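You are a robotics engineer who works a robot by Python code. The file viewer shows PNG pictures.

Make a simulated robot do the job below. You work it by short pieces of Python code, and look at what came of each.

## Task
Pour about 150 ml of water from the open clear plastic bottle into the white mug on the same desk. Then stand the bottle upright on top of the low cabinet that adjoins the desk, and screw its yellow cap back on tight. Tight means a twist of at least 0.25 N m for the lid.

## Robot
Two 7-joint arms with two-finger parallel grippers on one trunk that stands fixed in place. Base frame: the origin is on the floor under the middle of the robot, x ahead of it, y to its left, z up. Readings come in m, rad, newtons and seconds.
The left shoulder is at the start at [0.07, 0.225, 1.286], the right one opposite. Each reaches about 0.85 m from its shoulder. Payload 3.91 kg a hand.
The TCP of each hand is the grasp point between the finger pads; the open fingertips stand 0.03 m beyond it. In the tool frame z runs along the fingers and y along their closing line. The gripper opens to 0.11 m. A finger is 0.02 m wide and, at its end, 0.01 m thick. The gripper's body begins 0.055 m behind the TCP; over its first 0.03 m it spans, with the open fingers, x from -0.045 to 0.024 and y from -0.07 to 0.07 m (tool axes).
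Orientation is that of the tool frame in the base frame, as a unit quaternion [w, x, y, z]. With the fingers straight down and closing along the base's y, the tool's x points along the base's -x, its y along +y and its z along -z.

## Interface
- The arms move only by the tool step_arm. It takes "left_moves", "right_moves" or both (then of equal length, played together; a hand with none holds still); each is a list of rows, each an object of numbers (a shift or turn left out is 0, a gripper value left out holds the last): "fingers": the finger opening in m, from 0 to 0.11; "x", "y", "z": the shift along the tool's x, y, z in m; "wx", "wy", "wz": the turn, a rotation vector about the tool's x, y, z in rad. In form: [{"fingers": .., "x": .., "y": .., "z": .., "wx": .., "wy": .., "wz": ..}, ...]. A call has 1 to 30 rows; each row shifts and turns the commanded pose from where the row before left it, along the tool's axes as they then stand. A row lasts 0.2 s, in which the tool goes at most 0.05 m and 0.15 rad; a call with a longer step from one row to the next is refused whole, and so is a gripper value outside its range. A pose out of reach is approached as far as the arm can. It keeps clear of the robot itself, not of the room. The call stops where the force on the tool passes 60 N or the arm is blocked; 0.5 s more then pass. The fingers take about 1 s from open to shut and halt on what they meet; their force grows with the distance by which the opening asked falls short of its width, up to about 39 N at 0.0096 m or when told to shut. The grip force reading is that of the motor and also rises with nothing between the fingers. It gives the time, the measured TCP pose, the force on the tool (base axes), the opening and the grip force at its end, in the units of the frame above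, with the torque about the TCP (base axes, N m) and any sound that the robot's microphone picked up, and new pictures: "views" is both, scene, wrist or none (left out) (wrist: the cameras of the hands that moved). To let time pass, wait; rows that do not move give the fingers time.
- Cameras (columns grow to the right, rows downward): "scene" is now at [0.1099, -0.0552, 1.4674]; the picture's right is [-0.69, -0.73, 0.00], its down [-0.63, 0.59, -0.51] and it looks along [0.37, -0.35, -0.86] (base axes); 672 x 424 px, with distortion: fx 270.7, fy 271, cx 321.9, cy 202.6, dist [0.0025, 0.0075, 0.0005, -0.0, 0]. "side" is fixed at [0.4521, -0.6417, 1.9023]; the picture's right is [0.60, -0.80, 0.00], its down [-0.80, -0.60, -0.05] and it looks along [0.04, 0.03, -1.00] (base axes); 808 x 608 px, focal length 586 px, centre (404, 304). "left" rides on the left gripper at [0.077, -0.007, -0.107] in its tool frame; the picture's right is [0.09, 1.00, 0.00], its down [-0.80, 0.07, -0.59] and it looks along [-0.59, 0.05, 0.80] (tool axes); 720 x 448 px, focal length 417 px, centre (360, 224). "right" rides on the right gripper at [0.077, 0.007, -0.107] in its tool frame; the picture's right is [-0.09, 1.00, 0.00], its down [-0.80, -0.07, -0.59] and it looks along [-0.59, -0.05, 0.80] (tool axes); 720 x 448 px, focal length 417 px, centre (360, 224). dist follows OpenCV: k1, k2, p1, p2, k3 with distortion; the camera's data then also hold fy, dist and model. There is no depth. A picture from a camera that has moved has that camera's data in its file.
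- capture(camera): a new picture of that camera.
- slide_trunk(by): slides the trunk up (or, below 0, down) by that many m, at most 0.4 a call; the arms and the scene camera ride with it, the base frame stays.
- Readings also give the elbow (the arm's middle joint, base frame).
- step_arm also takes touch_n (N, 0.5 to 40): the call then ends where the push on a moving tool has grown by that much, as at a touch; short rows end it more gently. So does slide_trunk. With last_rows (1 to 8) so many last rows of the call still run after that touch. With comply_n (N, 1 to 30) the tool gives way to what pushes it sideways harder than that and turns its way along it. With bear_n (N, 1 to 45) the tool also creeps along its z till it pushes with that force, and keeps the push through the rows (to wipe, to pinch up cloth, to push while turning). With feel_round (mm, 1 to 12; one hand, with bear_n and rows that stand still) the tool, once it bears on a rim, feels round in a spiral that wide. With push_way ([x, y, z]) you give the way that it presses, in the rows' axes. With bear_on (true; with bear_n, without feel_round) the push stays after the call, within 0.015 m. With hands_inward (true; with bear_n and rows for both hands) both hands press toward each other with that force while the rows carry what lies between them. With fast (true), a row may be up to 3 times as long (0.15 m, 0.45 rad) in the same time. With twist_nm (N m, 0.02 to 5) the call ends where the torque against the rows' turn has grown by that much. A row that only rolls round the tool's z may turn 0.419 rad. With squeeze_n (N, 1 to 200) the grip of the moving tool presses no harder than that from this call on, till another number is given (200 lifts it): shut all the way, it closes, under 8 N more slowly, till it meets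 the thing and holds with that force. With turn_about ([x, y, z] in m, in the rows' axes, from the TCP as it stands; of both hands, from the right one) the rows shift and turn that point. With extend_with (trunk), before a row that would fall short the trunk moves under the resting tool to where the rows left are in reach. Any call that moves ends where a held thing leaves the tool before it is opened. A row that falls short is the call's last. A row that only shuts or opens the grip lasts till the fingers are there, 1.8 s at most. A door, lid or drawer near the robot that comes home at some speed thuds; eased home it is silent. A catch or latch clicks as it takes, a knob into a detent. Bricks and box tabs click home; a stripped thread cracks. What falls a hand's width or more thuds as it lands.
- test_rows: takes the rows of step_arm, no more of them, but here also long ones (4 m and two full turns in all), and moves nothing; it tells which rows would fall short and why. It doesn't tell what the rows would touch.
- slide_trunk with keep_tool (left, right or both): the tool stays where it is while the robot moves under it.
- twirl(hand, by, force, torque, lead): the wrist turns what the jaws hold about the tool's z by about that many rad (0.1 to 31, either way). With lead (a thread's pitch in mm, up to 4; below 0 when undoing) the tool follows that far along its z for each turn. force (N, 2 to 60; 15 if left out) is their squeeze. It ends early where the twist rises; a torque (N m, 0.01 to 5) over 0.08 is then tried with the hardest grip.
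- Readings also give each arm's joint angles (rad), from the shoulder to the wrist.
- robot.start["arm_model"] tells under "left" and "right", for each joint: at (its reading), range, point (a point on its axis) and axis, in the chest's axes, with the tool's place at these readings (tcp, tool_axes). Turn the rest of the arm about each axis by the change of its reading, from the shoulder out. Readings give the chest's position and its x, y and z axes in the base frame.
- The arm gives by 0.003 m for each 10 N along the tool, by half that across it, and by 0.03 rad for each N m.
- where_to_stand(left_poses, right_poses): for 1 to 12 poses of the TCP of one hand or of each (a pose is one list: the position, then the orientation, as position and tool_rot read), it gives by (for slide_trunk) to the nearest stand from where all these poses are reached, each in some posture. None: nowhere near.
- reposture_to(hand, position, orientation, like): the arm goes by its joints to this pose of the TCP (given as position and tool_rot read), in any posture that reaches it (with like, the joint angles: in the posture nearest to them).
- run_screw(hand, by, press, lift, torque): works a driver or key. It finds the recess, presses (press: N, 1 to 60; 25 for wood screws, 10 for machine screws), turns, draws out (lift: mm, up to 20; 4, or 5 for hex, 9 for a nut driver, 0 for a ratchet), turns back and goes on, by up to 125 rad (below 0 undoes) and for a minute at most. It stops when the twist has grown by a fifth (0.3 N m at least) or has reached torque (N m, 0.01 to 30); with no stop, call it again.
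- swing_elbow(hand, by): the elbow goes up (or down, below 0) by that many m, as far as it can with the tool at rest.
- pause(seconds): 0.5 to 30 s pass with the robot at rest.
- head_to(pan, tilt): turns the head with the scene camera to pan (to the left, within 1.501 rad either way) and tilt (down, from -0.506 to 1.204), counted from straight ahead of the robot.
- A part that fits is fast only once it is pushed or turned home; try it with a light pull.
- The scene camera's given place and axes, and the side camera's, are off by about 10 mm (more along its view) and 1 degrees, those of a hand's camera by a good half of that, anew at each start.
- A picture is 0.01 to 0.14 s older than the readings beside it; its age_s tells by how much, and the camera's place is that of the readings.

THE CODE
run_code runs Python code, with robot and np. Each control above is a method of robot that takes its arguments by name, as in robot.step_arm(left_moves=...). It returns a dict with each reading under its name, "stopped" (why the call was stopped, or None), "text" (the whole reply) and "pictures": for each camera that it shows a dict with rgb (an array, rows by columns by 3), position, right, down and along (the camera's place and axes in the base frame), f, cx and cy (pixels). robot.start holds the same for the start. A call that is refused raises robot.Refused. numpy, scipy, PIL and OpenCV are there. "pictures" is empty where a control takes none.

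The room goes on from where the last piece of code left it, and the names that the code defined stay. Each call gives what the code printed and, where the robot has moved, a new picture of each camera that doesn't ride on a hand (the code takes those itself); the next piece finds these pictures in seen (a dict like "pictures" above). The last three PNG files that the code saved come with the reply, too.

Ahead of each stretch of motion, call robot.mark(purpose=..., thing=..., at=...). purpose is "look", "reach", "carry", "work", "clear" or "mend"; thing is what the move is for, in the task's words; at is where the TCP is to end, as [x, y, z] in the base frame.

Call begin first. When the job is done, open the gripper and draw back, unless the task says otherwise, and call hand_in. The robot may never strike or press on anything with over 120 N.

Request:
begin()

```text
The code runs in /workdir/runs/start0.
time: 0.0
left_position: [0.5037, -0.0975, 1.1935]
left_tool_rot: [0.0, 0.0, 1.0, -0.001]
left_force: [0.1, -0.4, 0.1]
left_moment: [0.0, 0.02, 0.0]
left_finger_gap: 0.1102
left_grip_force: 0.0
left_joint angles: [2.19, -0.248, -1.962, 1.009, -1.459, 0.791, 2.751]
left_elbow: [0.3078, 0.1326, 1.4451]
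right_position: [0.3804, -0.4029, 1.1446]
right_tool_rot: [-0.001, 0.0, 1.0, 0.0]
right_force: [-0.3, 0.3, -0.7]
right_moment: [0.0, -0.02, -0.01]
right_finger_gap: 0.1098
right_grip_force: 0.0
right_joint angles: [-0.072, 2.054, 0.19, 2.026, -1.436, 0.475, 2.124]
right_elbow: [0.1014, -0.4892, 1.4269]
trunk travel left (down, up): [-0.781, 0.159]
chest position: [0.0041, -0.0031, 1.2856]
chest axes: [[1.0, 0.0, -0.0036], [0.0, 1.0, 0.0025], [0.0036, -0.0025, 1.0]]
head pan, tilt: [-0.759, 1.037]
at 0 s; pictures: scene, side
```

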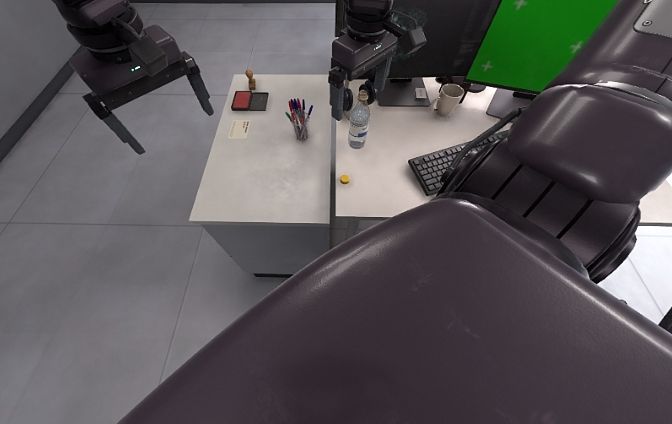

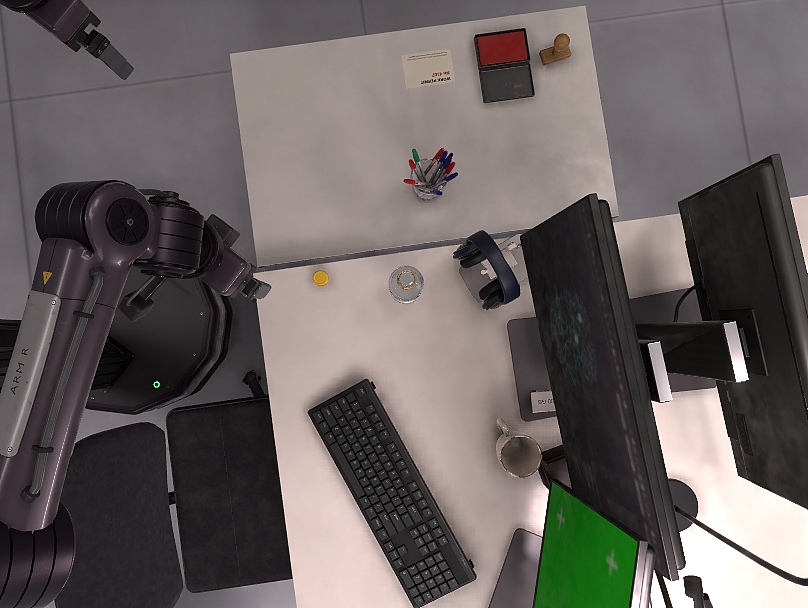

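```python
import numpy as np, cv2, json
from PIL import Image
s=robot.start
print(s.keys())
print(json.dumps(s['arm_model'],default=lambda o:o.tolist() if hasattr(o,'tolist') else str(o)))
P0={}
for c in ['scene','side','left','right']:
    r=robot.capture(camera=c)
    p=r['pictures'][c]; P0[c]=p
    print(c,{k:v for k,v in p.items() if k!='rgb'})
Image.fromarray(P0['left']['rgb']).save('l.png');Image.fromarray(P0['right']['rgb']).save('r.png')
im=P0['side']['rgb'][200:520,260:600]
Image.fromarray(im).resize((1360,1280),Image.BICUBIC).save('s.png')
```

```text
dict_keys(['stopped', 'text', 'time', 'left_position', 'left_tool_rot', 'left_force', 'left_moment', 'left_finger_gap', 'left_grip_force', 'left_joint angles', 'left_elbow', 'right_position', 'right_tool_rot', 'right_force', 'right_moment', 'right_finger_gap', 'right_grip_force', 'right_joint angles', 'right_elbow', 'trunk travel left (down, up)', 'chest position', 'chest axes', 'head pan, tilt', 'pictures', 'arm_model'])
{"left": {"at": [2.19039, -0.24871, -1.96227, 1.00932, -1.45962, 0.79029, 2.75116], "range": [[-1.15192, 2.96706], [-0.40143, 2.56563], [-2.56563, 2.56563], [0.03491, 2.51327], [-1.46608, 1.46608], [-2.00713, 2.00713], [-3.00197, 3.00197]], "point": [[0.0653, 0.1582, 0.0], [0.0653, 0.2282, -0.0001], [0.1362, 0.2062, 0.0508], [0.3022, 0.1368, 0.1609], [0.4437, -0.1113, 0.1549], [0.4934, -0.0913, 0.1024], [0.4937, -0.0915, 0.0474]], "axis": [[0.0, -1.0, 0.0025], [-0.5836, 0.002, 0.812], [-0.7871, 0.2448, -0.5662], [0.6157, 0.3681, -0.6967], [-0.646, -0.2704, -0.7138], [-0.3801, 0.9249, -0.0064], [-0.0068, 0.0041, 1.0]], "slides": [false, false, false, false, false, false, false], "tcp": [0.4946, -0.092, -0.0876], "tool_axes": [[-1.0, 0.0004, -0.0068], [0.0004, 1.0, -0.0041], [0.0068, -0.0041, -1.0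]]}, "right": {"at": [-0.07208, 2.05495, 0.19042, 2.0258, -1.43676, 0.47438, 2.12319], "range": [[-1.15192, 2.96706], [-0.40143, 2.56563], [-2.56563, 2.56563], [0.03491, 2.51327], [-1.46608, 1.46608], [-2.00713, 2.00713], [-3.00197, 3.00197]], "point": [[0.0653, -0.1518, 0.0008], [0.0653, -0.2218, 0.001], [0.0682, -0.3014, 0.043], [0.0947, -0.4852, 0.1429], [0.3537, -0.367, 0.1193], [0.3721, -0.3964, 0.0528], [0.3724, -0.3967, -0.0022]], "axis": [[0.0, -1.0, 0.0025], [-0.9977, 0.0002, 0.0684], [0.0318, -0.8839, 0.4665], [-0.1294, 0.4592, 0.8789], [0.4642, -0.7552, 0.4629], [0.8511, 0.525, 0.003], [0.0062, -0.0043, -1.0]], "slides": [false, false, false, false, false, false, false], "tcp": [0.3733, -0.3973, -0.1372], "tool_axes": [[-1.0, -0.0003, -0.0062], [-0.0003, 1.0, -0.0043], [0.0062, -0.0043, -1.0]]}}
scene {'position': array([ 0.1099, -0.0552,  1.4674]), 'right': array([-6.878e-01, -7.259e-01,  7.000e-04]), 'down': array([-0.6266,  0.5932, -0.5055]), 'along': array([ 0.3666, -0.3481, -0.8628]), 'f': 270.7, 'cx': 321.9, 'cy': 202.6, 'fy': 271.0, 'dist': array([ 0.0025,  0.0075,  0.0005, -0.    ,  0.    ]), 'model': 'radial', 'age_s': 0.04}
side {'position': array([ 0.4521, -0.6417,  1.9023]), 'right': array([ 0.6016, -0.7988,  0.    ]), 'down': array([-0.7977, -0.6009, -0.0506]), 'along': array([ 0.0404,  0.0304, -0.9987]), 'f': 585.5, 'cx': 404.0, 'cy': 304.0, 'age_s': 0.025}
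left {'position': array([ 0.4276, -0.1051,  1.3002]), 'right': array([-8.800e-02,  9.962e-01, -6.000e-04]), 'down': array([0.8005, 0.0711, 0.595 ]), 'along': array([ 0.5928,  0.0518, -0.8037]), 'f': 416.6, 'cx': 360.0, 'cy': 224.0, 'age_s': 0.048}
right {'position': array([ 0.3029, -0.3962,  1.2499]), 'right': array([0.0874, 0.9961, 0.0018]), 'down': array([ 0.801 , -0.0714,  0.5946]), 'along': array([ 0.5924, -0.0505, -0.8041]), 'f': 416.6, 'cx': 360.0, 'cy': 224.0, 'age_s': 0.024}
at 0 s; pictures: l.png, r.png, s.png
```

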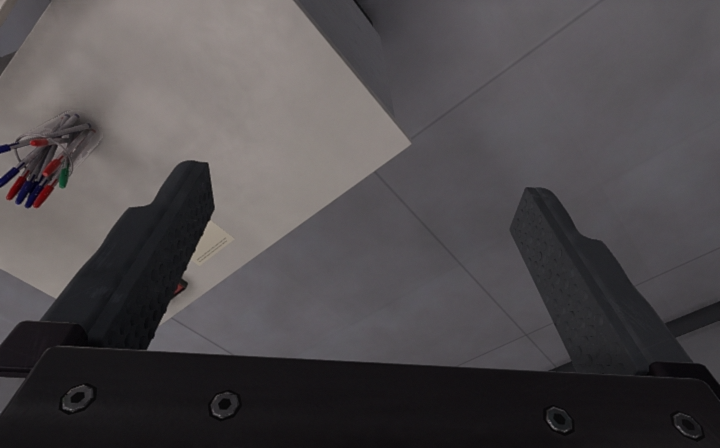

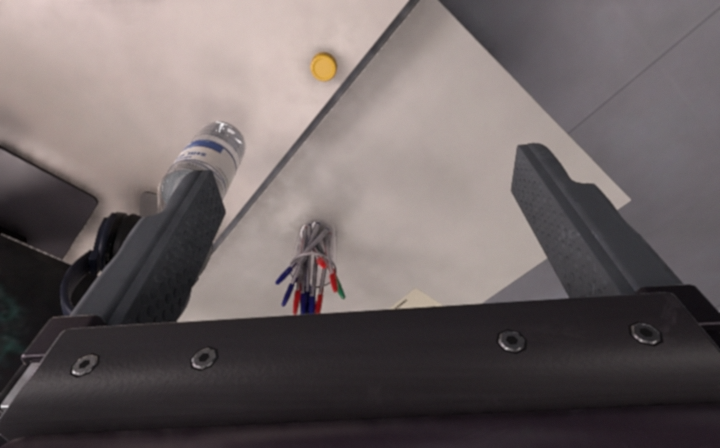

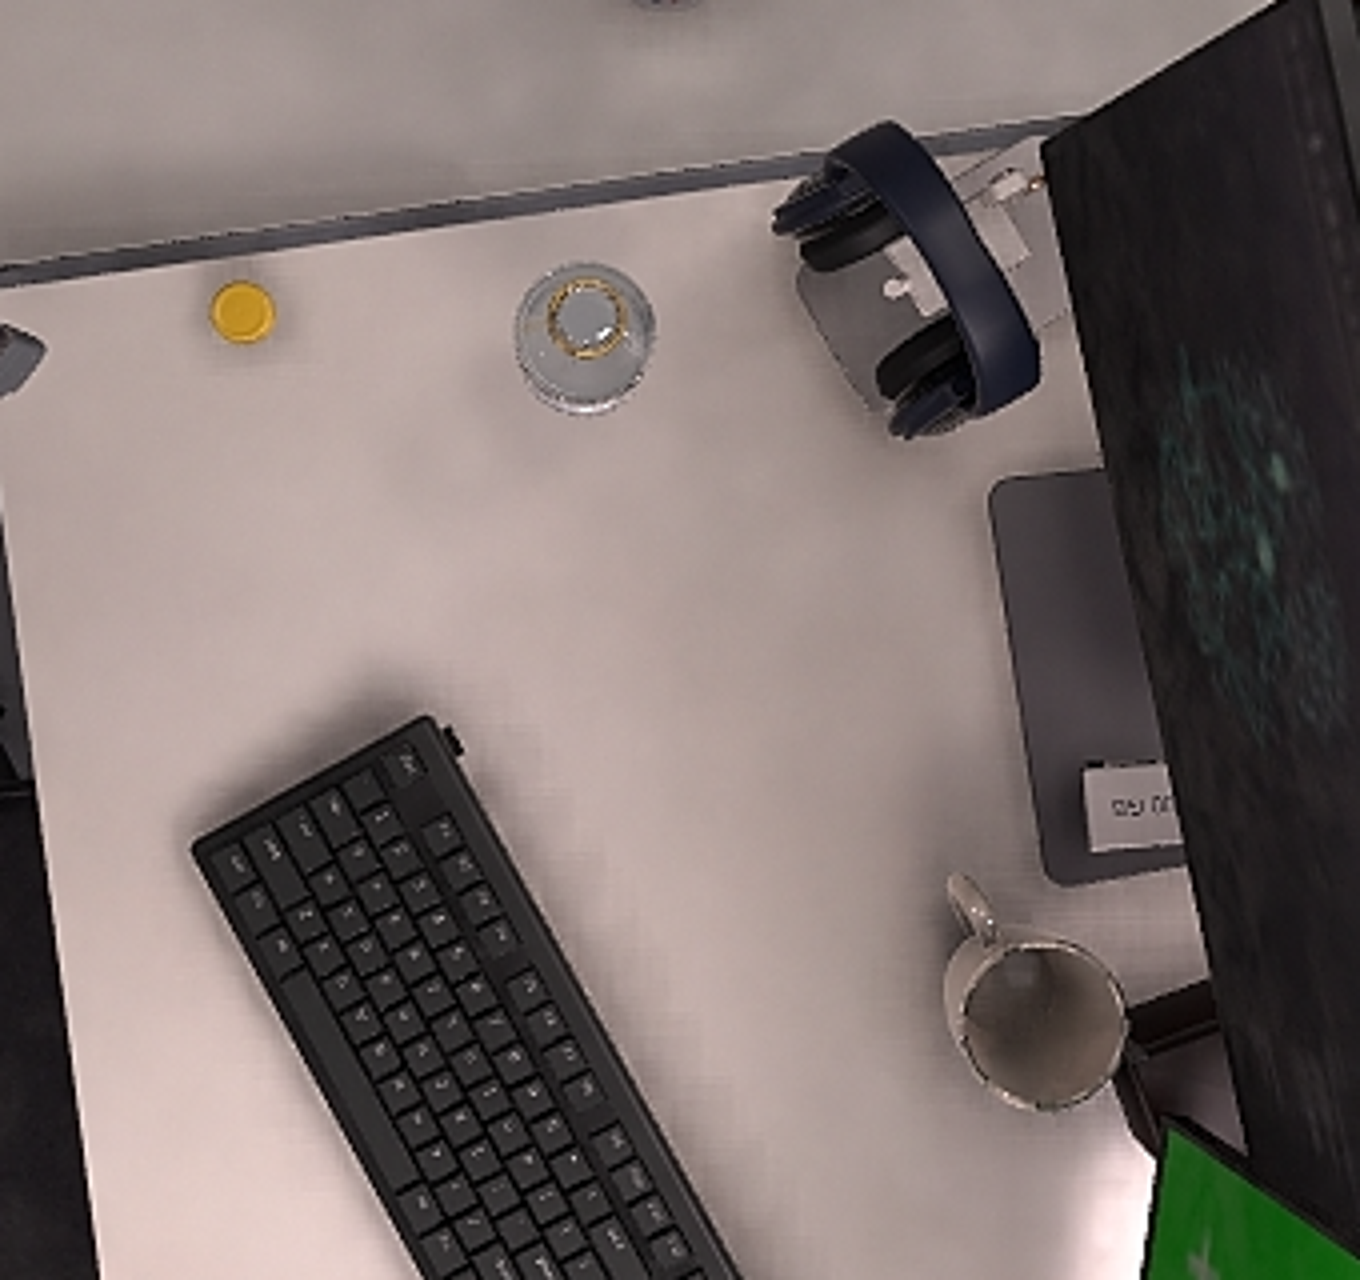

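```python
def crop(p,x0,y0,x1,y1,k,name,grid=True):
    im=Image.fromarray(p['rgb'][y0:y1,x0:x1]).resize(((x1-x0)*k,(y1-y0)*k),Image.BICUBIC)
    a=np.array(im)
    if grid:
        st=10 if k>=5 else 20
        for x in range((x0//st+1)*st,x1,st):
            X=int((x-x0+.5)*k); cv2.line(a,(X,0),(X,8),(255,0,0),1); cv2.putText(a,str(x),(X-12,20),0,0.4,(255,0,0),1)
        for y in range((y0//st+1)*st,y1,st):
            Y=int((y-y0+.5)*k); cv2.line(a,(0,Y),(8,Y),(255,0,0),1); cv2.putText(a,str(y),(10,Y+4),0,0.4,(255,0,0),1)
    Image.fromarray(a).save(name)
def ray(p,u,v):
    x=(u-p['cx'])/p['f']; y=(v-p['cy'])/p.get('fy',p['f'])
    if 'dist' in p:
        K=np.array([[p['f'],0,p['cx']],[0,p['fy'],p['cy']],[0,0,1]])
        x,y=cv2.undistortPoints(np.array([[[u,v]]],float),K,np.array(p['dist'],float))[0,0]
    d=np.array(p['along'])+x*np.array(p['right'])+y*np.array(p['down'])
    return np.array(p['position']),d/np.linalg.norm(d)
def proj(p,X):
    d=np.array(X)-p['position']; z=d@p['along']; x=d@p['right']/z; y=d@p['down']/z
    if 'dist' in p:
        k1,k2,p1,p2,k3=p['dist']; r2=x*x+y*y; s=1+k1*r2+k2*r2*r2
        x,y=x*s+2*p1*x*y+p2*(r2+2*x*x), y*s+p1*(r2+2*y*y)+2*p2*x*y
    return np.array([p['cx']+p['f']*x,p['cy']+p.get('fy',p['f'])*y])
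def tri(*obs):
    A=np.zeros((3,3));b=np.zeros(3);R=[]
    for p,u,v in obs:
        o,d=ray(p,u,v);M=np.eye(3)-np.outer(d,d);A+=M;b+=M@o;R.append((o,M))
    X=np.linalg.solve(A,b)
    return X,[round(float(np.linalg.norm(M@(X-o))),4) for o,M in R]
def onz(p,u,v,z):
    o,d=ray(p,u,v);return o+d*(z-o[2])/d[2]
np.set_printoptions(precision=4,suppress=True)
crop(P0['scene'],320,60,500,230,7,'a.png')
crop(P0['scene'],180,60,360,230,7,'b.png')
crop(P0['right'],130,0,450,260,4,'c.png')
```

```text
at 0 s; pictures: a.png, b.png, c.png
```

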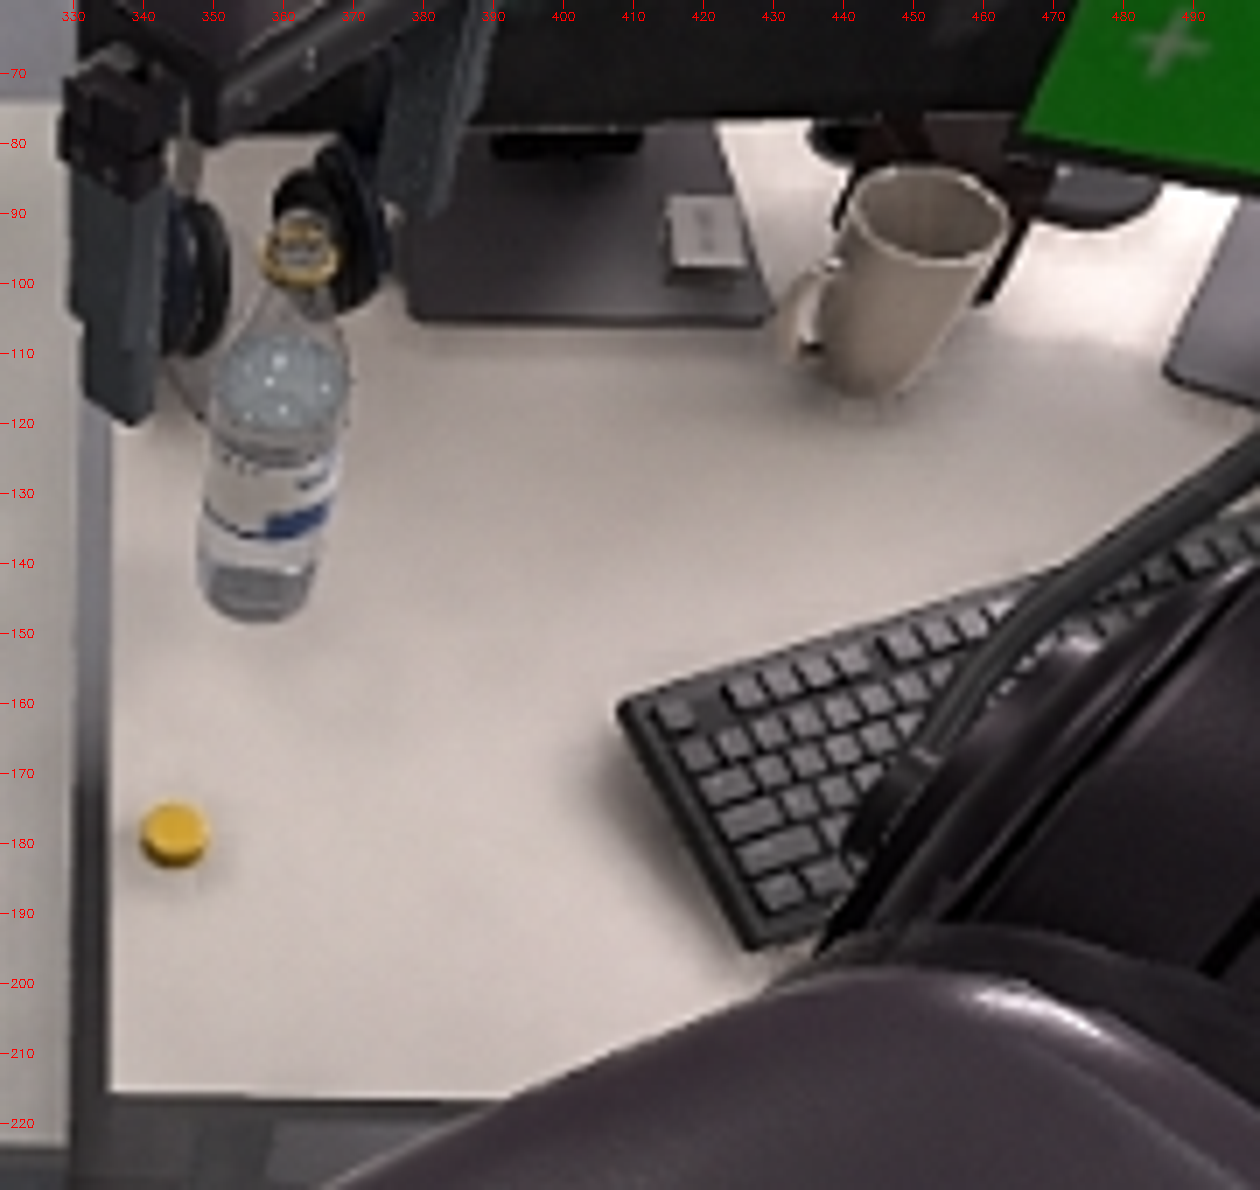

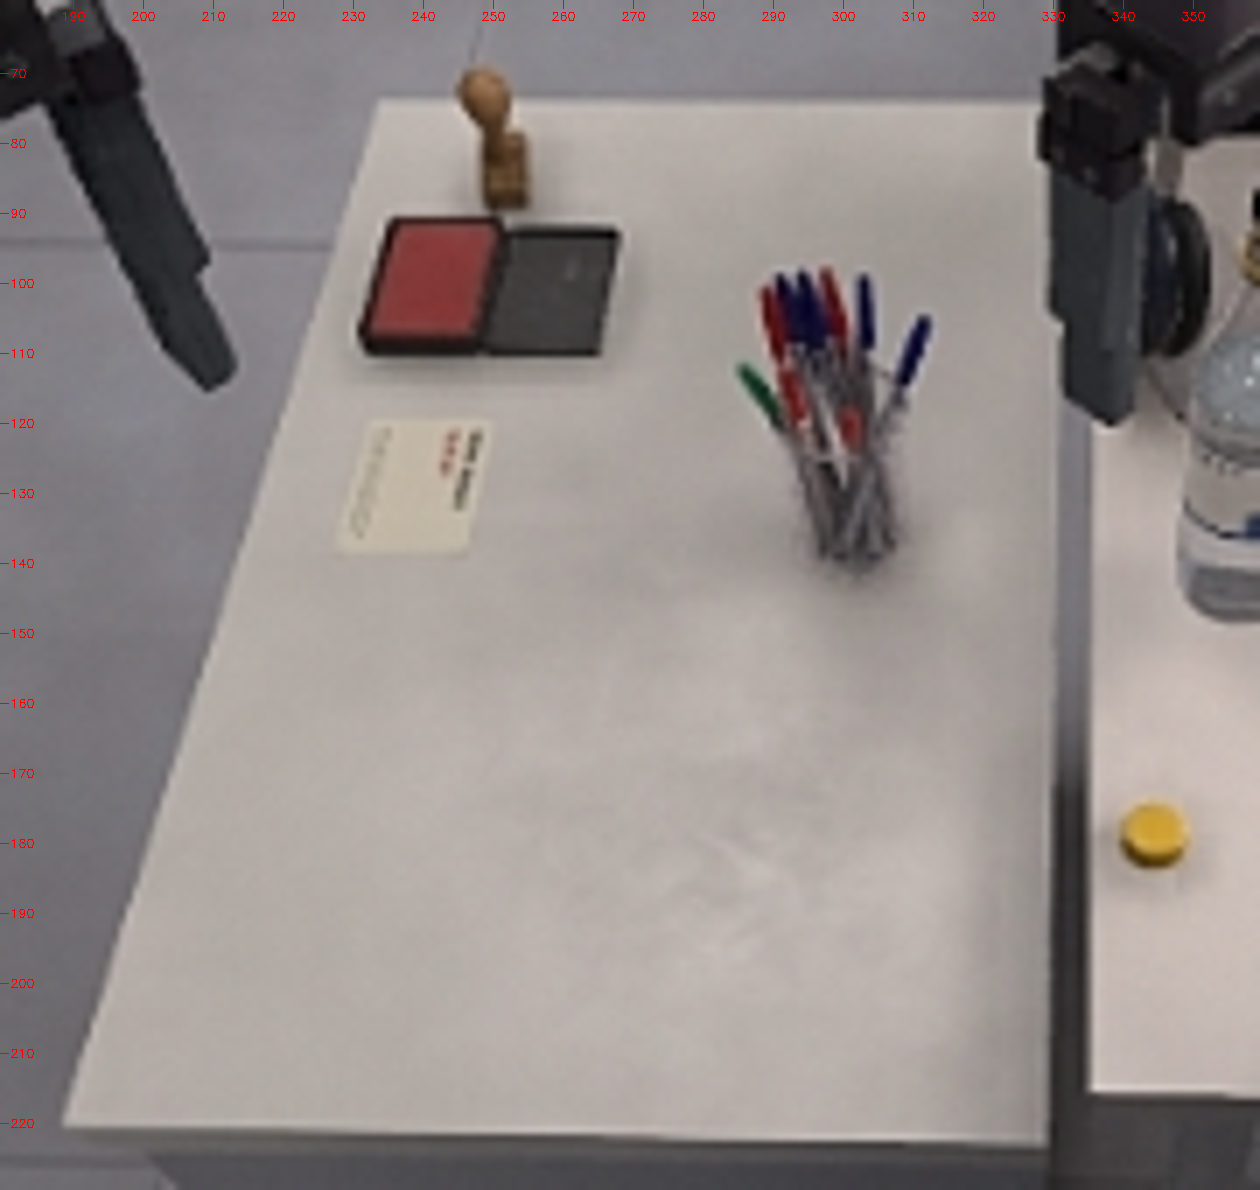

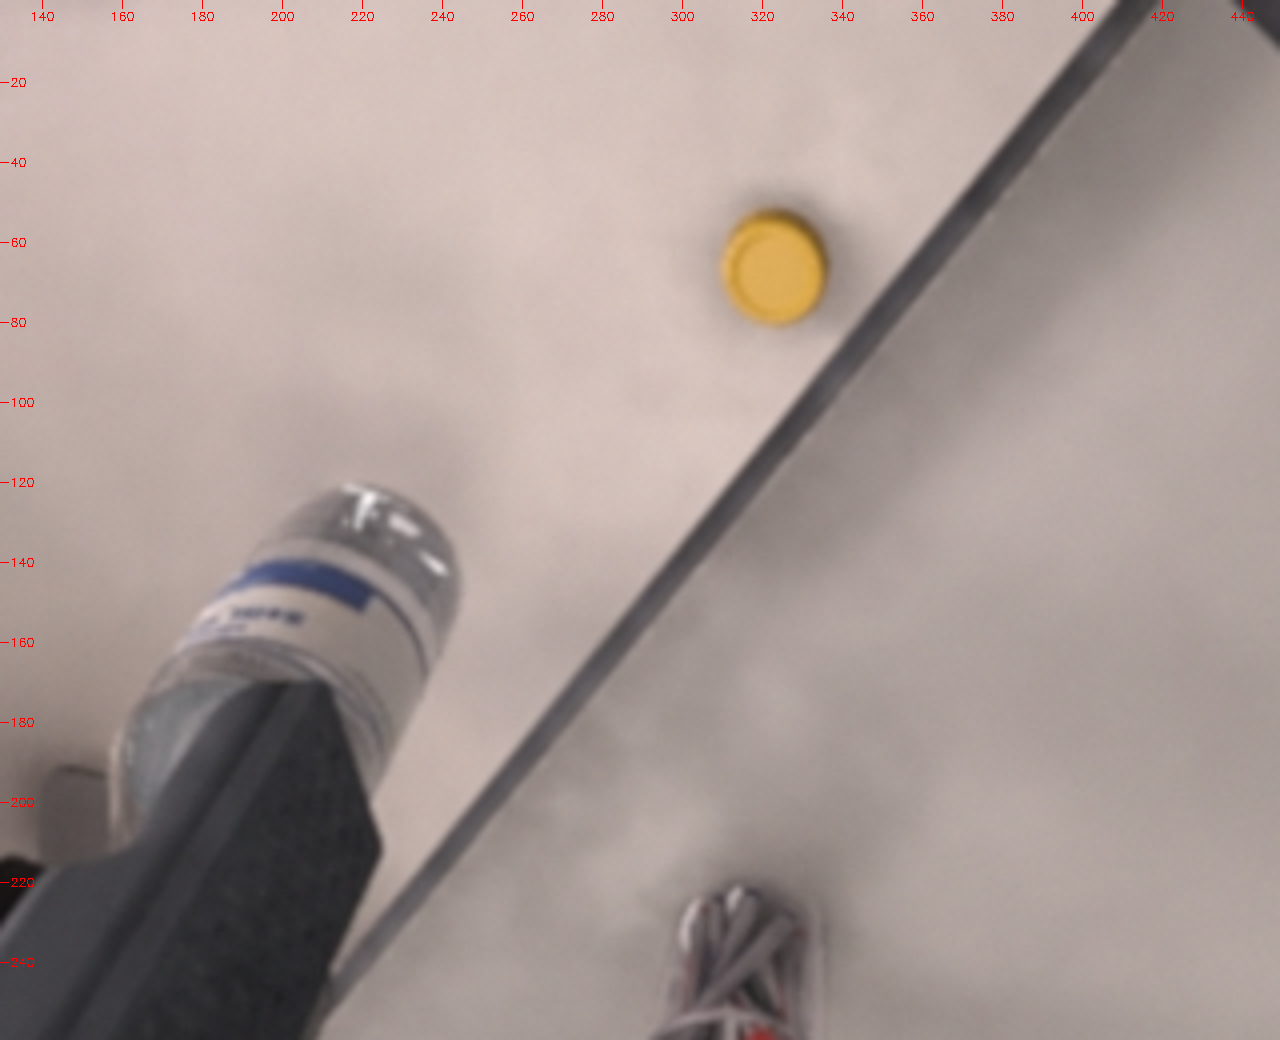

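```python
crop(P0['side'],210,0,630,310,3,'a.png')
crop(P0['left'],0,0,440,340,3,'b.png')
crop(P0['right'],260,0,660,330,3,'c.png')
S,D,L,R_=P0['scene'],P0['side'],P0['left'],P0['right']
print('cap',tri((S,344.5,178),(D,320.3,277.6),(R_,323,67.5)))
print('cab near-left',tri((S,188.5,220.5),(D,230,53.5),(L,411,143.5),(R_,632,200)))
print('cab far-left',tri((S,233.5,73.8),(D,584,6)))
print('desk corner',tri((S,335,215.5),(D,254,273)))
print('neck',tri((S,362.3,95.5),(D,406.2,279.5)))
print('mug rim',tri((S,452,90),(D,520.3,455.8)))
print('kb',tri((S,408,160.5),(D,367,379)),tri((S,426.5,194.5),(D,307.5,412)))
```

```text
cap (array([ 0.4347, -0.4498,  0.7635]), [0.01, 0.0077, 0.0025])
cab near-left (array([ 0.6968, -0.0037,  0.701 ]), [0.0183, 0.0077, 0.009, 0.0029])
cab far-left (array([ 1.2242, -0.5374,  0.6964]), [0.0116, 0.0116])
desk corner (array([ 0.3624, -0.3378,  0.751 ]), [0.0084, 0.0084])
neck (array([ 0.5189, -0.5952,  0.9461]), [0.0073, 0.0073])
mug rim (array([ 0.3963, -0.9401,  0.8513]), [0.0077, 0.0077])
kb (array([ 0.3328, -0.641 ,  0.7781]), [0.0084, 0.0084]) (array([ 0.2144, -0.5863,  0.7668]), [0.0062, 0.0062])
at 0 s; pictures: a.png, b.png, c.png
```

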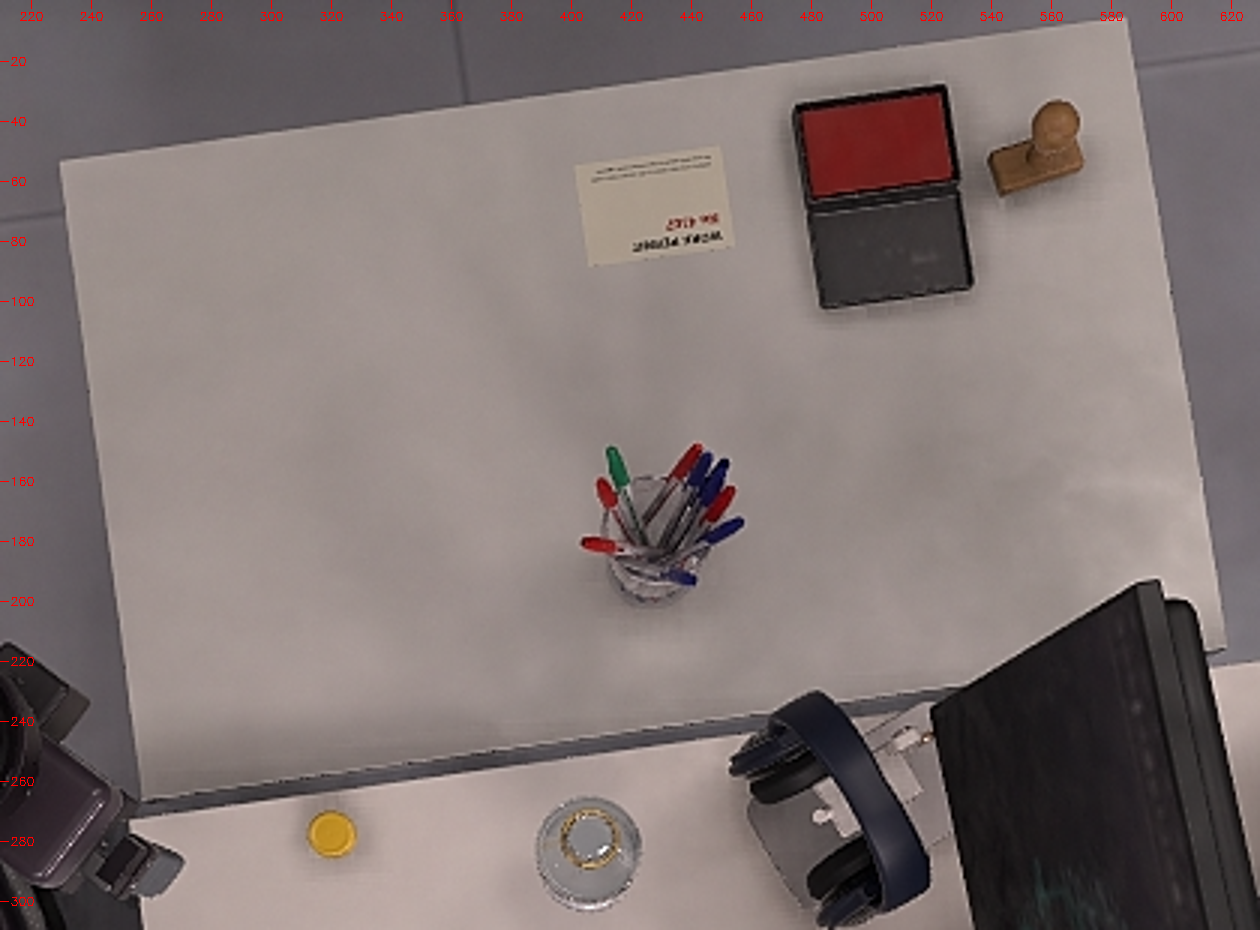

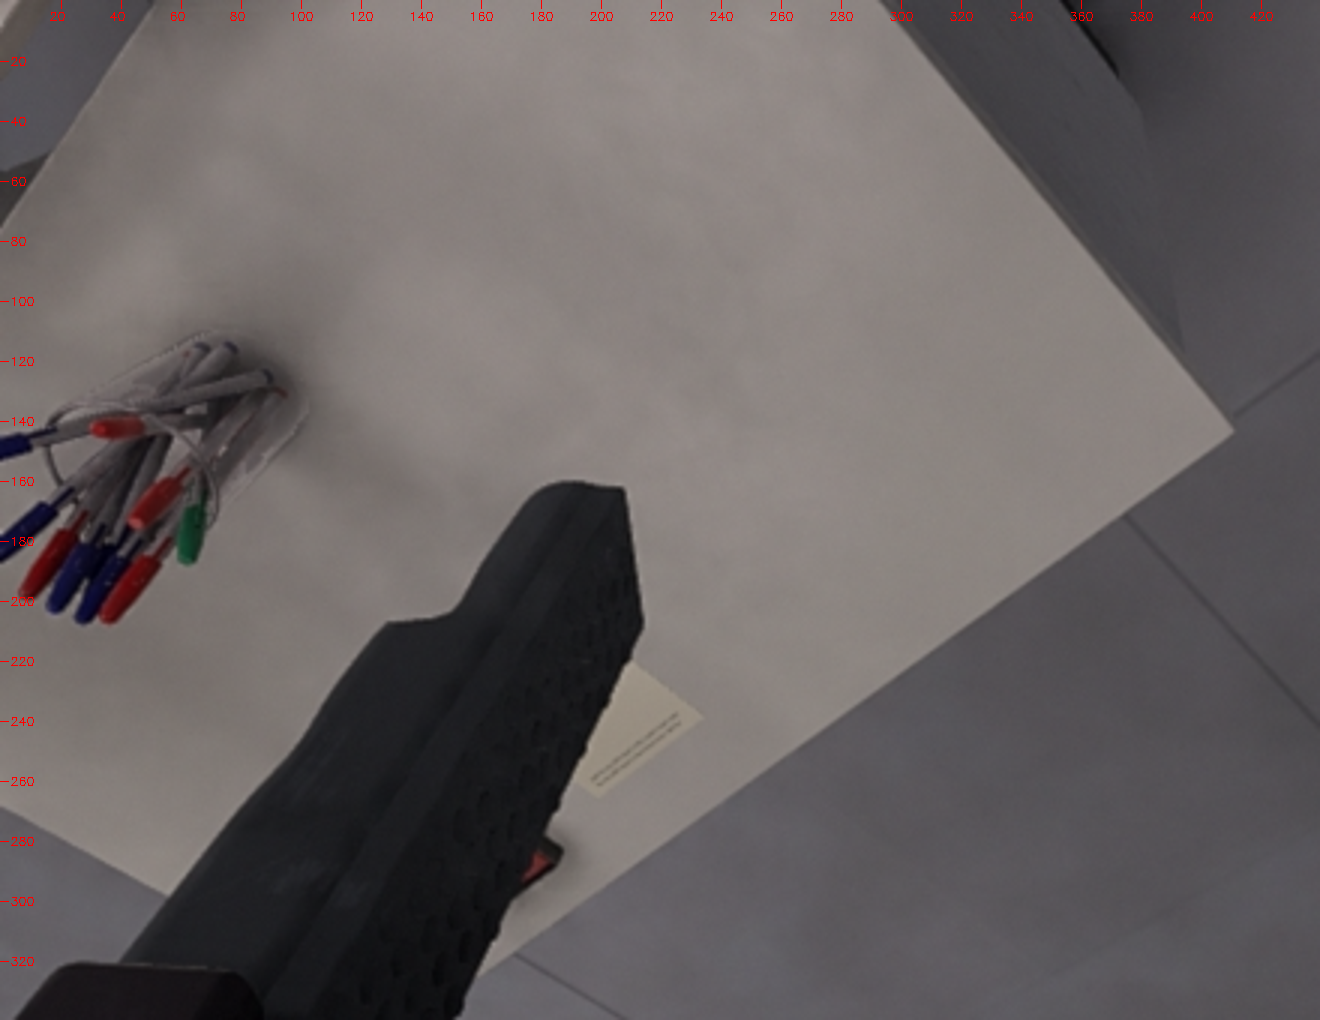

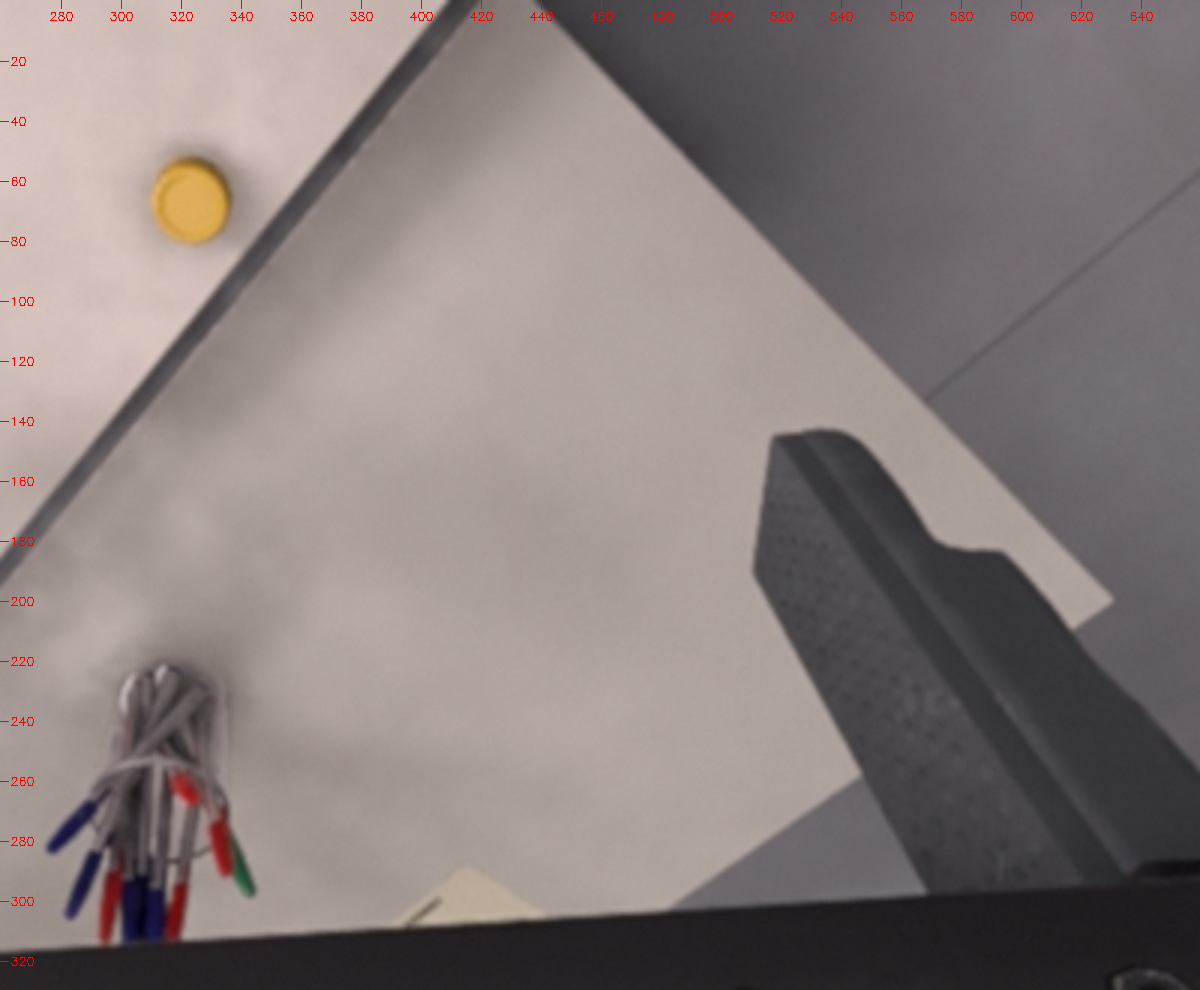

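```python
from scipy.spatial.transform import Rotation as Rot, Slerp
from scipy.optimize import least_squares
def q2R(q): return Rot.from_quat([q[1],q[2],q[3],q[0]]).as_matrix()
def R2q(R):
    q=Rot.from_matrix(R).as_quat(); return [float(q[3]),float(q[0]),float(q[1]),float(q[2])]
CAL={c:np.zeros(6) for c in ['scene','side','left','right']}
def cor(p,c,e=None):
    e=CAL[c] if e is None else e
    M=np.array([p['right'],p['down'],p['along']]).T
    U,_,Vt=np.linalg.svd(M); M=U@Vt
    M2=M@Rot.from_rotvec(e[3:]).as_matrix()
    q=dict(p); q['position']=np.array(p['position'])+M@e[:3]; q['right'],q['down'],q['along']=M2.T
    return q
V={'S':(S,'scene'),'D':(D,'side'),'L':(L,'left'),'R':(R_,'right')}
OBS={
'cap':[('S',344.5,177.8),('D',319.8,277.4),('R',323,67.7)],
'cNL':[('S',188.3,220.3),('D',229.6,53.3),('L',411,143.5),('R',631,199.5)],
'cFL':[('S',233.5,73.8),('D',584.5,5.7)],
'cNR':[('S',329.3,223),('D',257,266.5)],
'k1':[('S',227.6,138.2),('D',401.3,54.7),('L',234,238.5)],
'k2':[('S',232.8,119.5),('D',449.8,48.4),('L',199.5,265.3)],
'k3':[('S',246.2,138.4),('D',405.7,88.3),('R',415,288)],
'k4':[('S',250.3,119.8),('D',454,82)],
'green':[('S',285.5,112.3),('D',413.3,149.5),('L',62,185.5),('R',343.3,296.5)],
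'blue1':[('S',311.7,105.3),('D',440.5,192.7),('R',277,282.5)],
'blue2':[('S',303,99.5),('D',456.3,173.6),('R',283,304)],
'neck':[('S',362.3,95.8),('D',406.2,279.3)],
'mug':[('S',452,90),('D',520.3,455.8)],
}
KNOWN={}
PLANES=[['cNL','cFL','cNR','k1','k2','k3','k4']]
def BA(verbose=True):
    names=list(OBS); cams=list(CAL)
    X0=[tri(*[(cor(*V[v]),a,b) for v,a,b in OBS[n]])[0] if len(OBS[n])>1 else KNOWN[n][0] for n in names]
    def f(x):
        E={c:x[6*i:6*i+6] for i,c in enumerate(cams)}; X=dict(zip(names,x[24:].reshape(-1,3)))
        C={v:cor(V[v][0],V[v][1],E[V[v][1]]) for v in V}
        r=[]
        for n in names:
            for v,a,b in OBS[n]: r+=list((proj(C[v],X[n])-[a,b])/0.6)
        for c in cams:
            k=1 if c in('scene','side') else 0.55
            r+=list(E[c][:3]/(np.array([.006,.006,.01])*k))+list(E[c][3:]/(0.011*k))
        for pl in PLANES:
            z=np.array([X[n][2] for n in pl]); r+=list((z-z.mean())/0.0005)
        for n,(Xk,sg) in KNOWN.items(): r+=list((X[n]-Xk)/sg)
        return np.array(r)
    sol=least_squares(f,np.concatenate([CAL[c] for c in cams]+X0))
    for i,c in enumerate(cams): CAL[c]=sol.x[6*i:6*i+6]
    X=dict(zip(names,sol.x[24:].reshape(-1,3)))
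    sd=np.sqrt(np.diag(np.linalg.inv(sol.jac.T@sol.jac)))[24:].reshape(-1,3)
    if verbose:
        for c in cams: print(c,CAL[c])
        for n,s_ in zip(names,sd): print(n,X[n],s_,[np.round(proj(cor(*V[v]),X[n])-[a,b],1).tolist() for v,a,b in OBS[n]])
    return X
X=BA()
def overlay(p,c,pts,box,k,name):
    x0,y0,x1,y1=box
    crop(p,x0,y0,x1,y1,k,name); a=np.array(Image.open(name)); q=cor(p,c)
    for P in pts:
        u,v=proj(q,P)
        if abs(u)<5000 and abs(v)<5000: cv2.circle(a,(int((u-x0+.5)*k),int((v-y0+.5)*k)),1,(0,255,0),-1)
    Image.fromarray(a).save(name)
pts=[]
for h in['left','right']:
    Rm=q2R(s[h+'_tool_rot']);p=np.array(s[h+'_position'])
    for sy in(-1,1):
        for xx in(-.01,.01):
            for yy in(.055,.065): pts.append(p+Rm@[xx,sy*yy,0.03])
overlay(S,'scene',pts,(110,60,400,170),5,'a.png')
overlay(D,'side',pts,(80,30,290,320),4,'b.png')
```

```text
scene [-0.0028 -0.0037 -0.0074  0.0011 -0.014   0.0065]
side [ 0.0008  0.0017 -0.0016 -0.0022  0.0024 -0.0004]
left [ 0.0005 -0.0038  0.0026  0.003   0.0001  0.001 ]
right [ 0.0001  0.0024 -0.0006  0.0004 -0.0002  0.0007]
cap [ 0.4396 -0.4495  0.7623] [0.0036 0.0034 0.008 ] [[0.2, -0.0], [0.1, -0.0], [0.1, 0.0]]
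cNL [ 0.6996 -0.0017  0.7024] [0.0056 0.0046 0.0086] [[-0.1, -0.1], [-0.1, -0.1], [-0.1, -0.2], [-0.0, 0.1]]
cFL [ 1.2316 -0.5354  0.7024] [0.0117 0.0054 0.0086] [[0.3, 0.3], [0.0, -0.2]]
cNR [ 0.3789 -0.3222  0.7024] [0.0036 0.0033 0.0086] [[0.0, -0.1], [-0.1, -0.0]]
k1 [ 0.9137 -0.2914  0.7024] [0.0078 0.0037 0.0086] [[-0.2, -0.1], [0.0, 0.3], [0.1, 0.1]]
k2 [ 0.9859 -0.3637  0.7023] [0.0086 0.004  0.0086] [[-0.2, -0.0], [-0.3, 0.1], [-0.3, 0.2]]
k3 [ 0.863  -0.3422  0.7025] [0.0073 0.0037 0.0086] [[-0.4, -0.1], [0.4, -0.1], [0.1, -0.6]]
k4 [ 0.934  -0.4142  0.7024] [0.0081 0.0041 0.0086] [[-0.0, -0.0], [0.0, 0.0]]
green [ 0.7313 -0.4568  0.8415] [0.0055 0.0036 0.0065] [[0.2, -0.0], [-0.0, 0.1], [0.2, -0.2], [-0.1, 0.4]]
blue1 [ 0.6979 -0.5447  0.8389] [0.0053 0.0041 0.0067] [[-0.1, 0.1], [-0.0, 0.1], [-0.0, 0.0]]
blue2 [ 0.7449 -0.5463  0.835 ] [0.0058 0.0042 0.0068] [[-0.0, 0.1], [0.0, 0.0], [0.0, 0.0]]
neck [ 0.5243 -0.5958  0.9468] [0.0039 0.0042 0.006 ] [[0.1, 0.0], [0.0, -0.0]]
mug [ 0.4021 -0.9434  0.848 ] [0.0042 0.0078 0.008 ] [[0.0, 0.0], [0.0, -0.0]]
at 0 s; pictures: a.png, b.png
```

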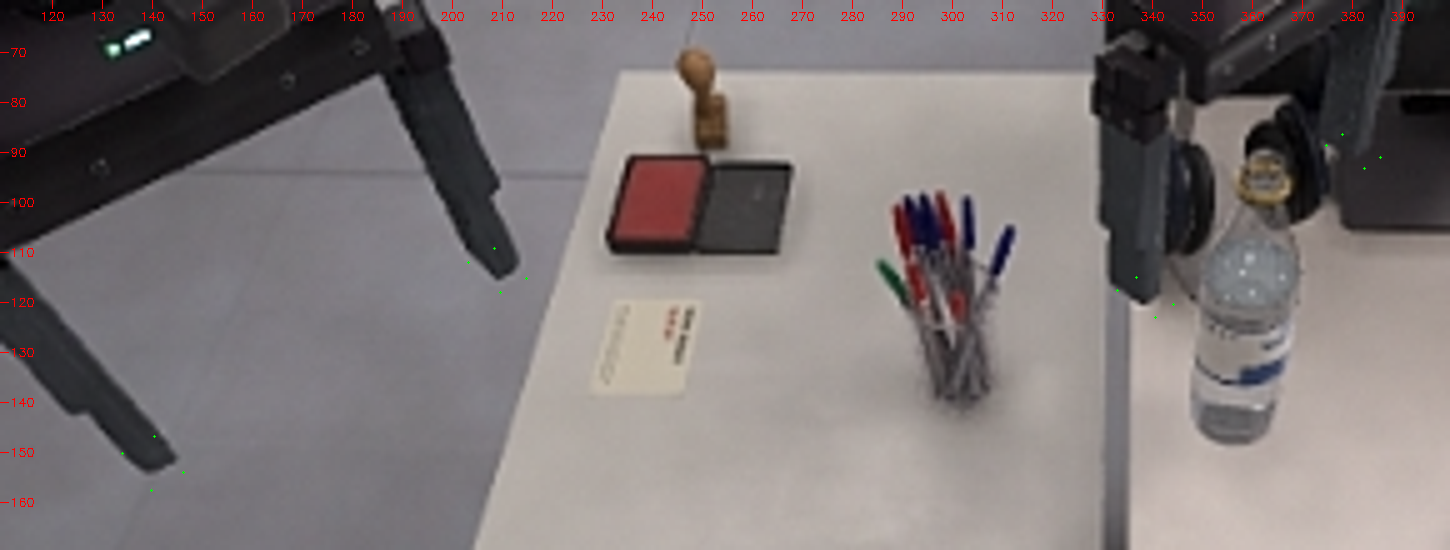

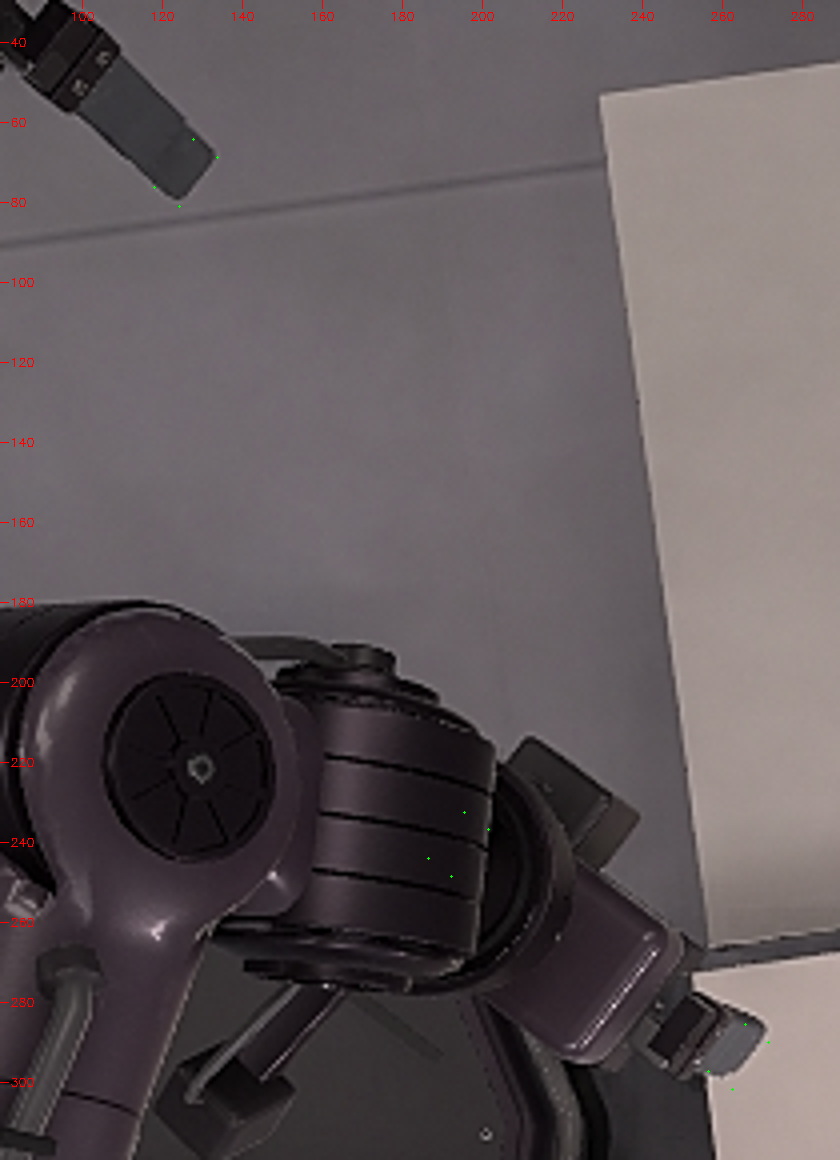

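```python
Sc,Dc=cor(S,'scene'),cor(D,'side')
A_=np.array([1,-1,0])/2**.5; B_=np.array([-1,-1,0])/2**.5; Z_=np.array([0,0,1.])
def ab(X): return np.array([X@A_,X@B_,X[2]])
def xy(a,b,z): return a*A_+b*B_+z*Z_
crop(D,430,170,720,608,3,'a.png')
crop(S,320,0,660,140,4,'b.png')
r=robot.capture(camera='side'); print(r.keys(), r['text'])
for n in X: print(n,ab(X[n]))
```

```text
dict_keys(['stopped', 'text', 'taken', 'pictures']) taken
cap [0.6287 0.007  0.7623]
cNL [ 0.4959 -0.4935  0.7024]
cFL [ 1.2494 -0.4922  0.7024]
cNR [ 0.4958 -0.04    0.7024]
k1 [ 0.8522 -0.4401  0.7024]
k2 [ 0.9543 -0.44    0.7023]
k3 [ 0.8522 -0.3682  0.7025]
k4 [ 0.9533 -0.3675  0.7024]
green [ 0.8401 -0.1941  0.8415]
blue1 [ 0.8786 -0.1083  0.8389]
blue2 [ 0.913  -0.1405  0.835 ]
neck [0.792  0.0505 0.9468]
mug [0.9514 0.3828 0.848 ]
at 0 s; pictures: a.png, b.png
```

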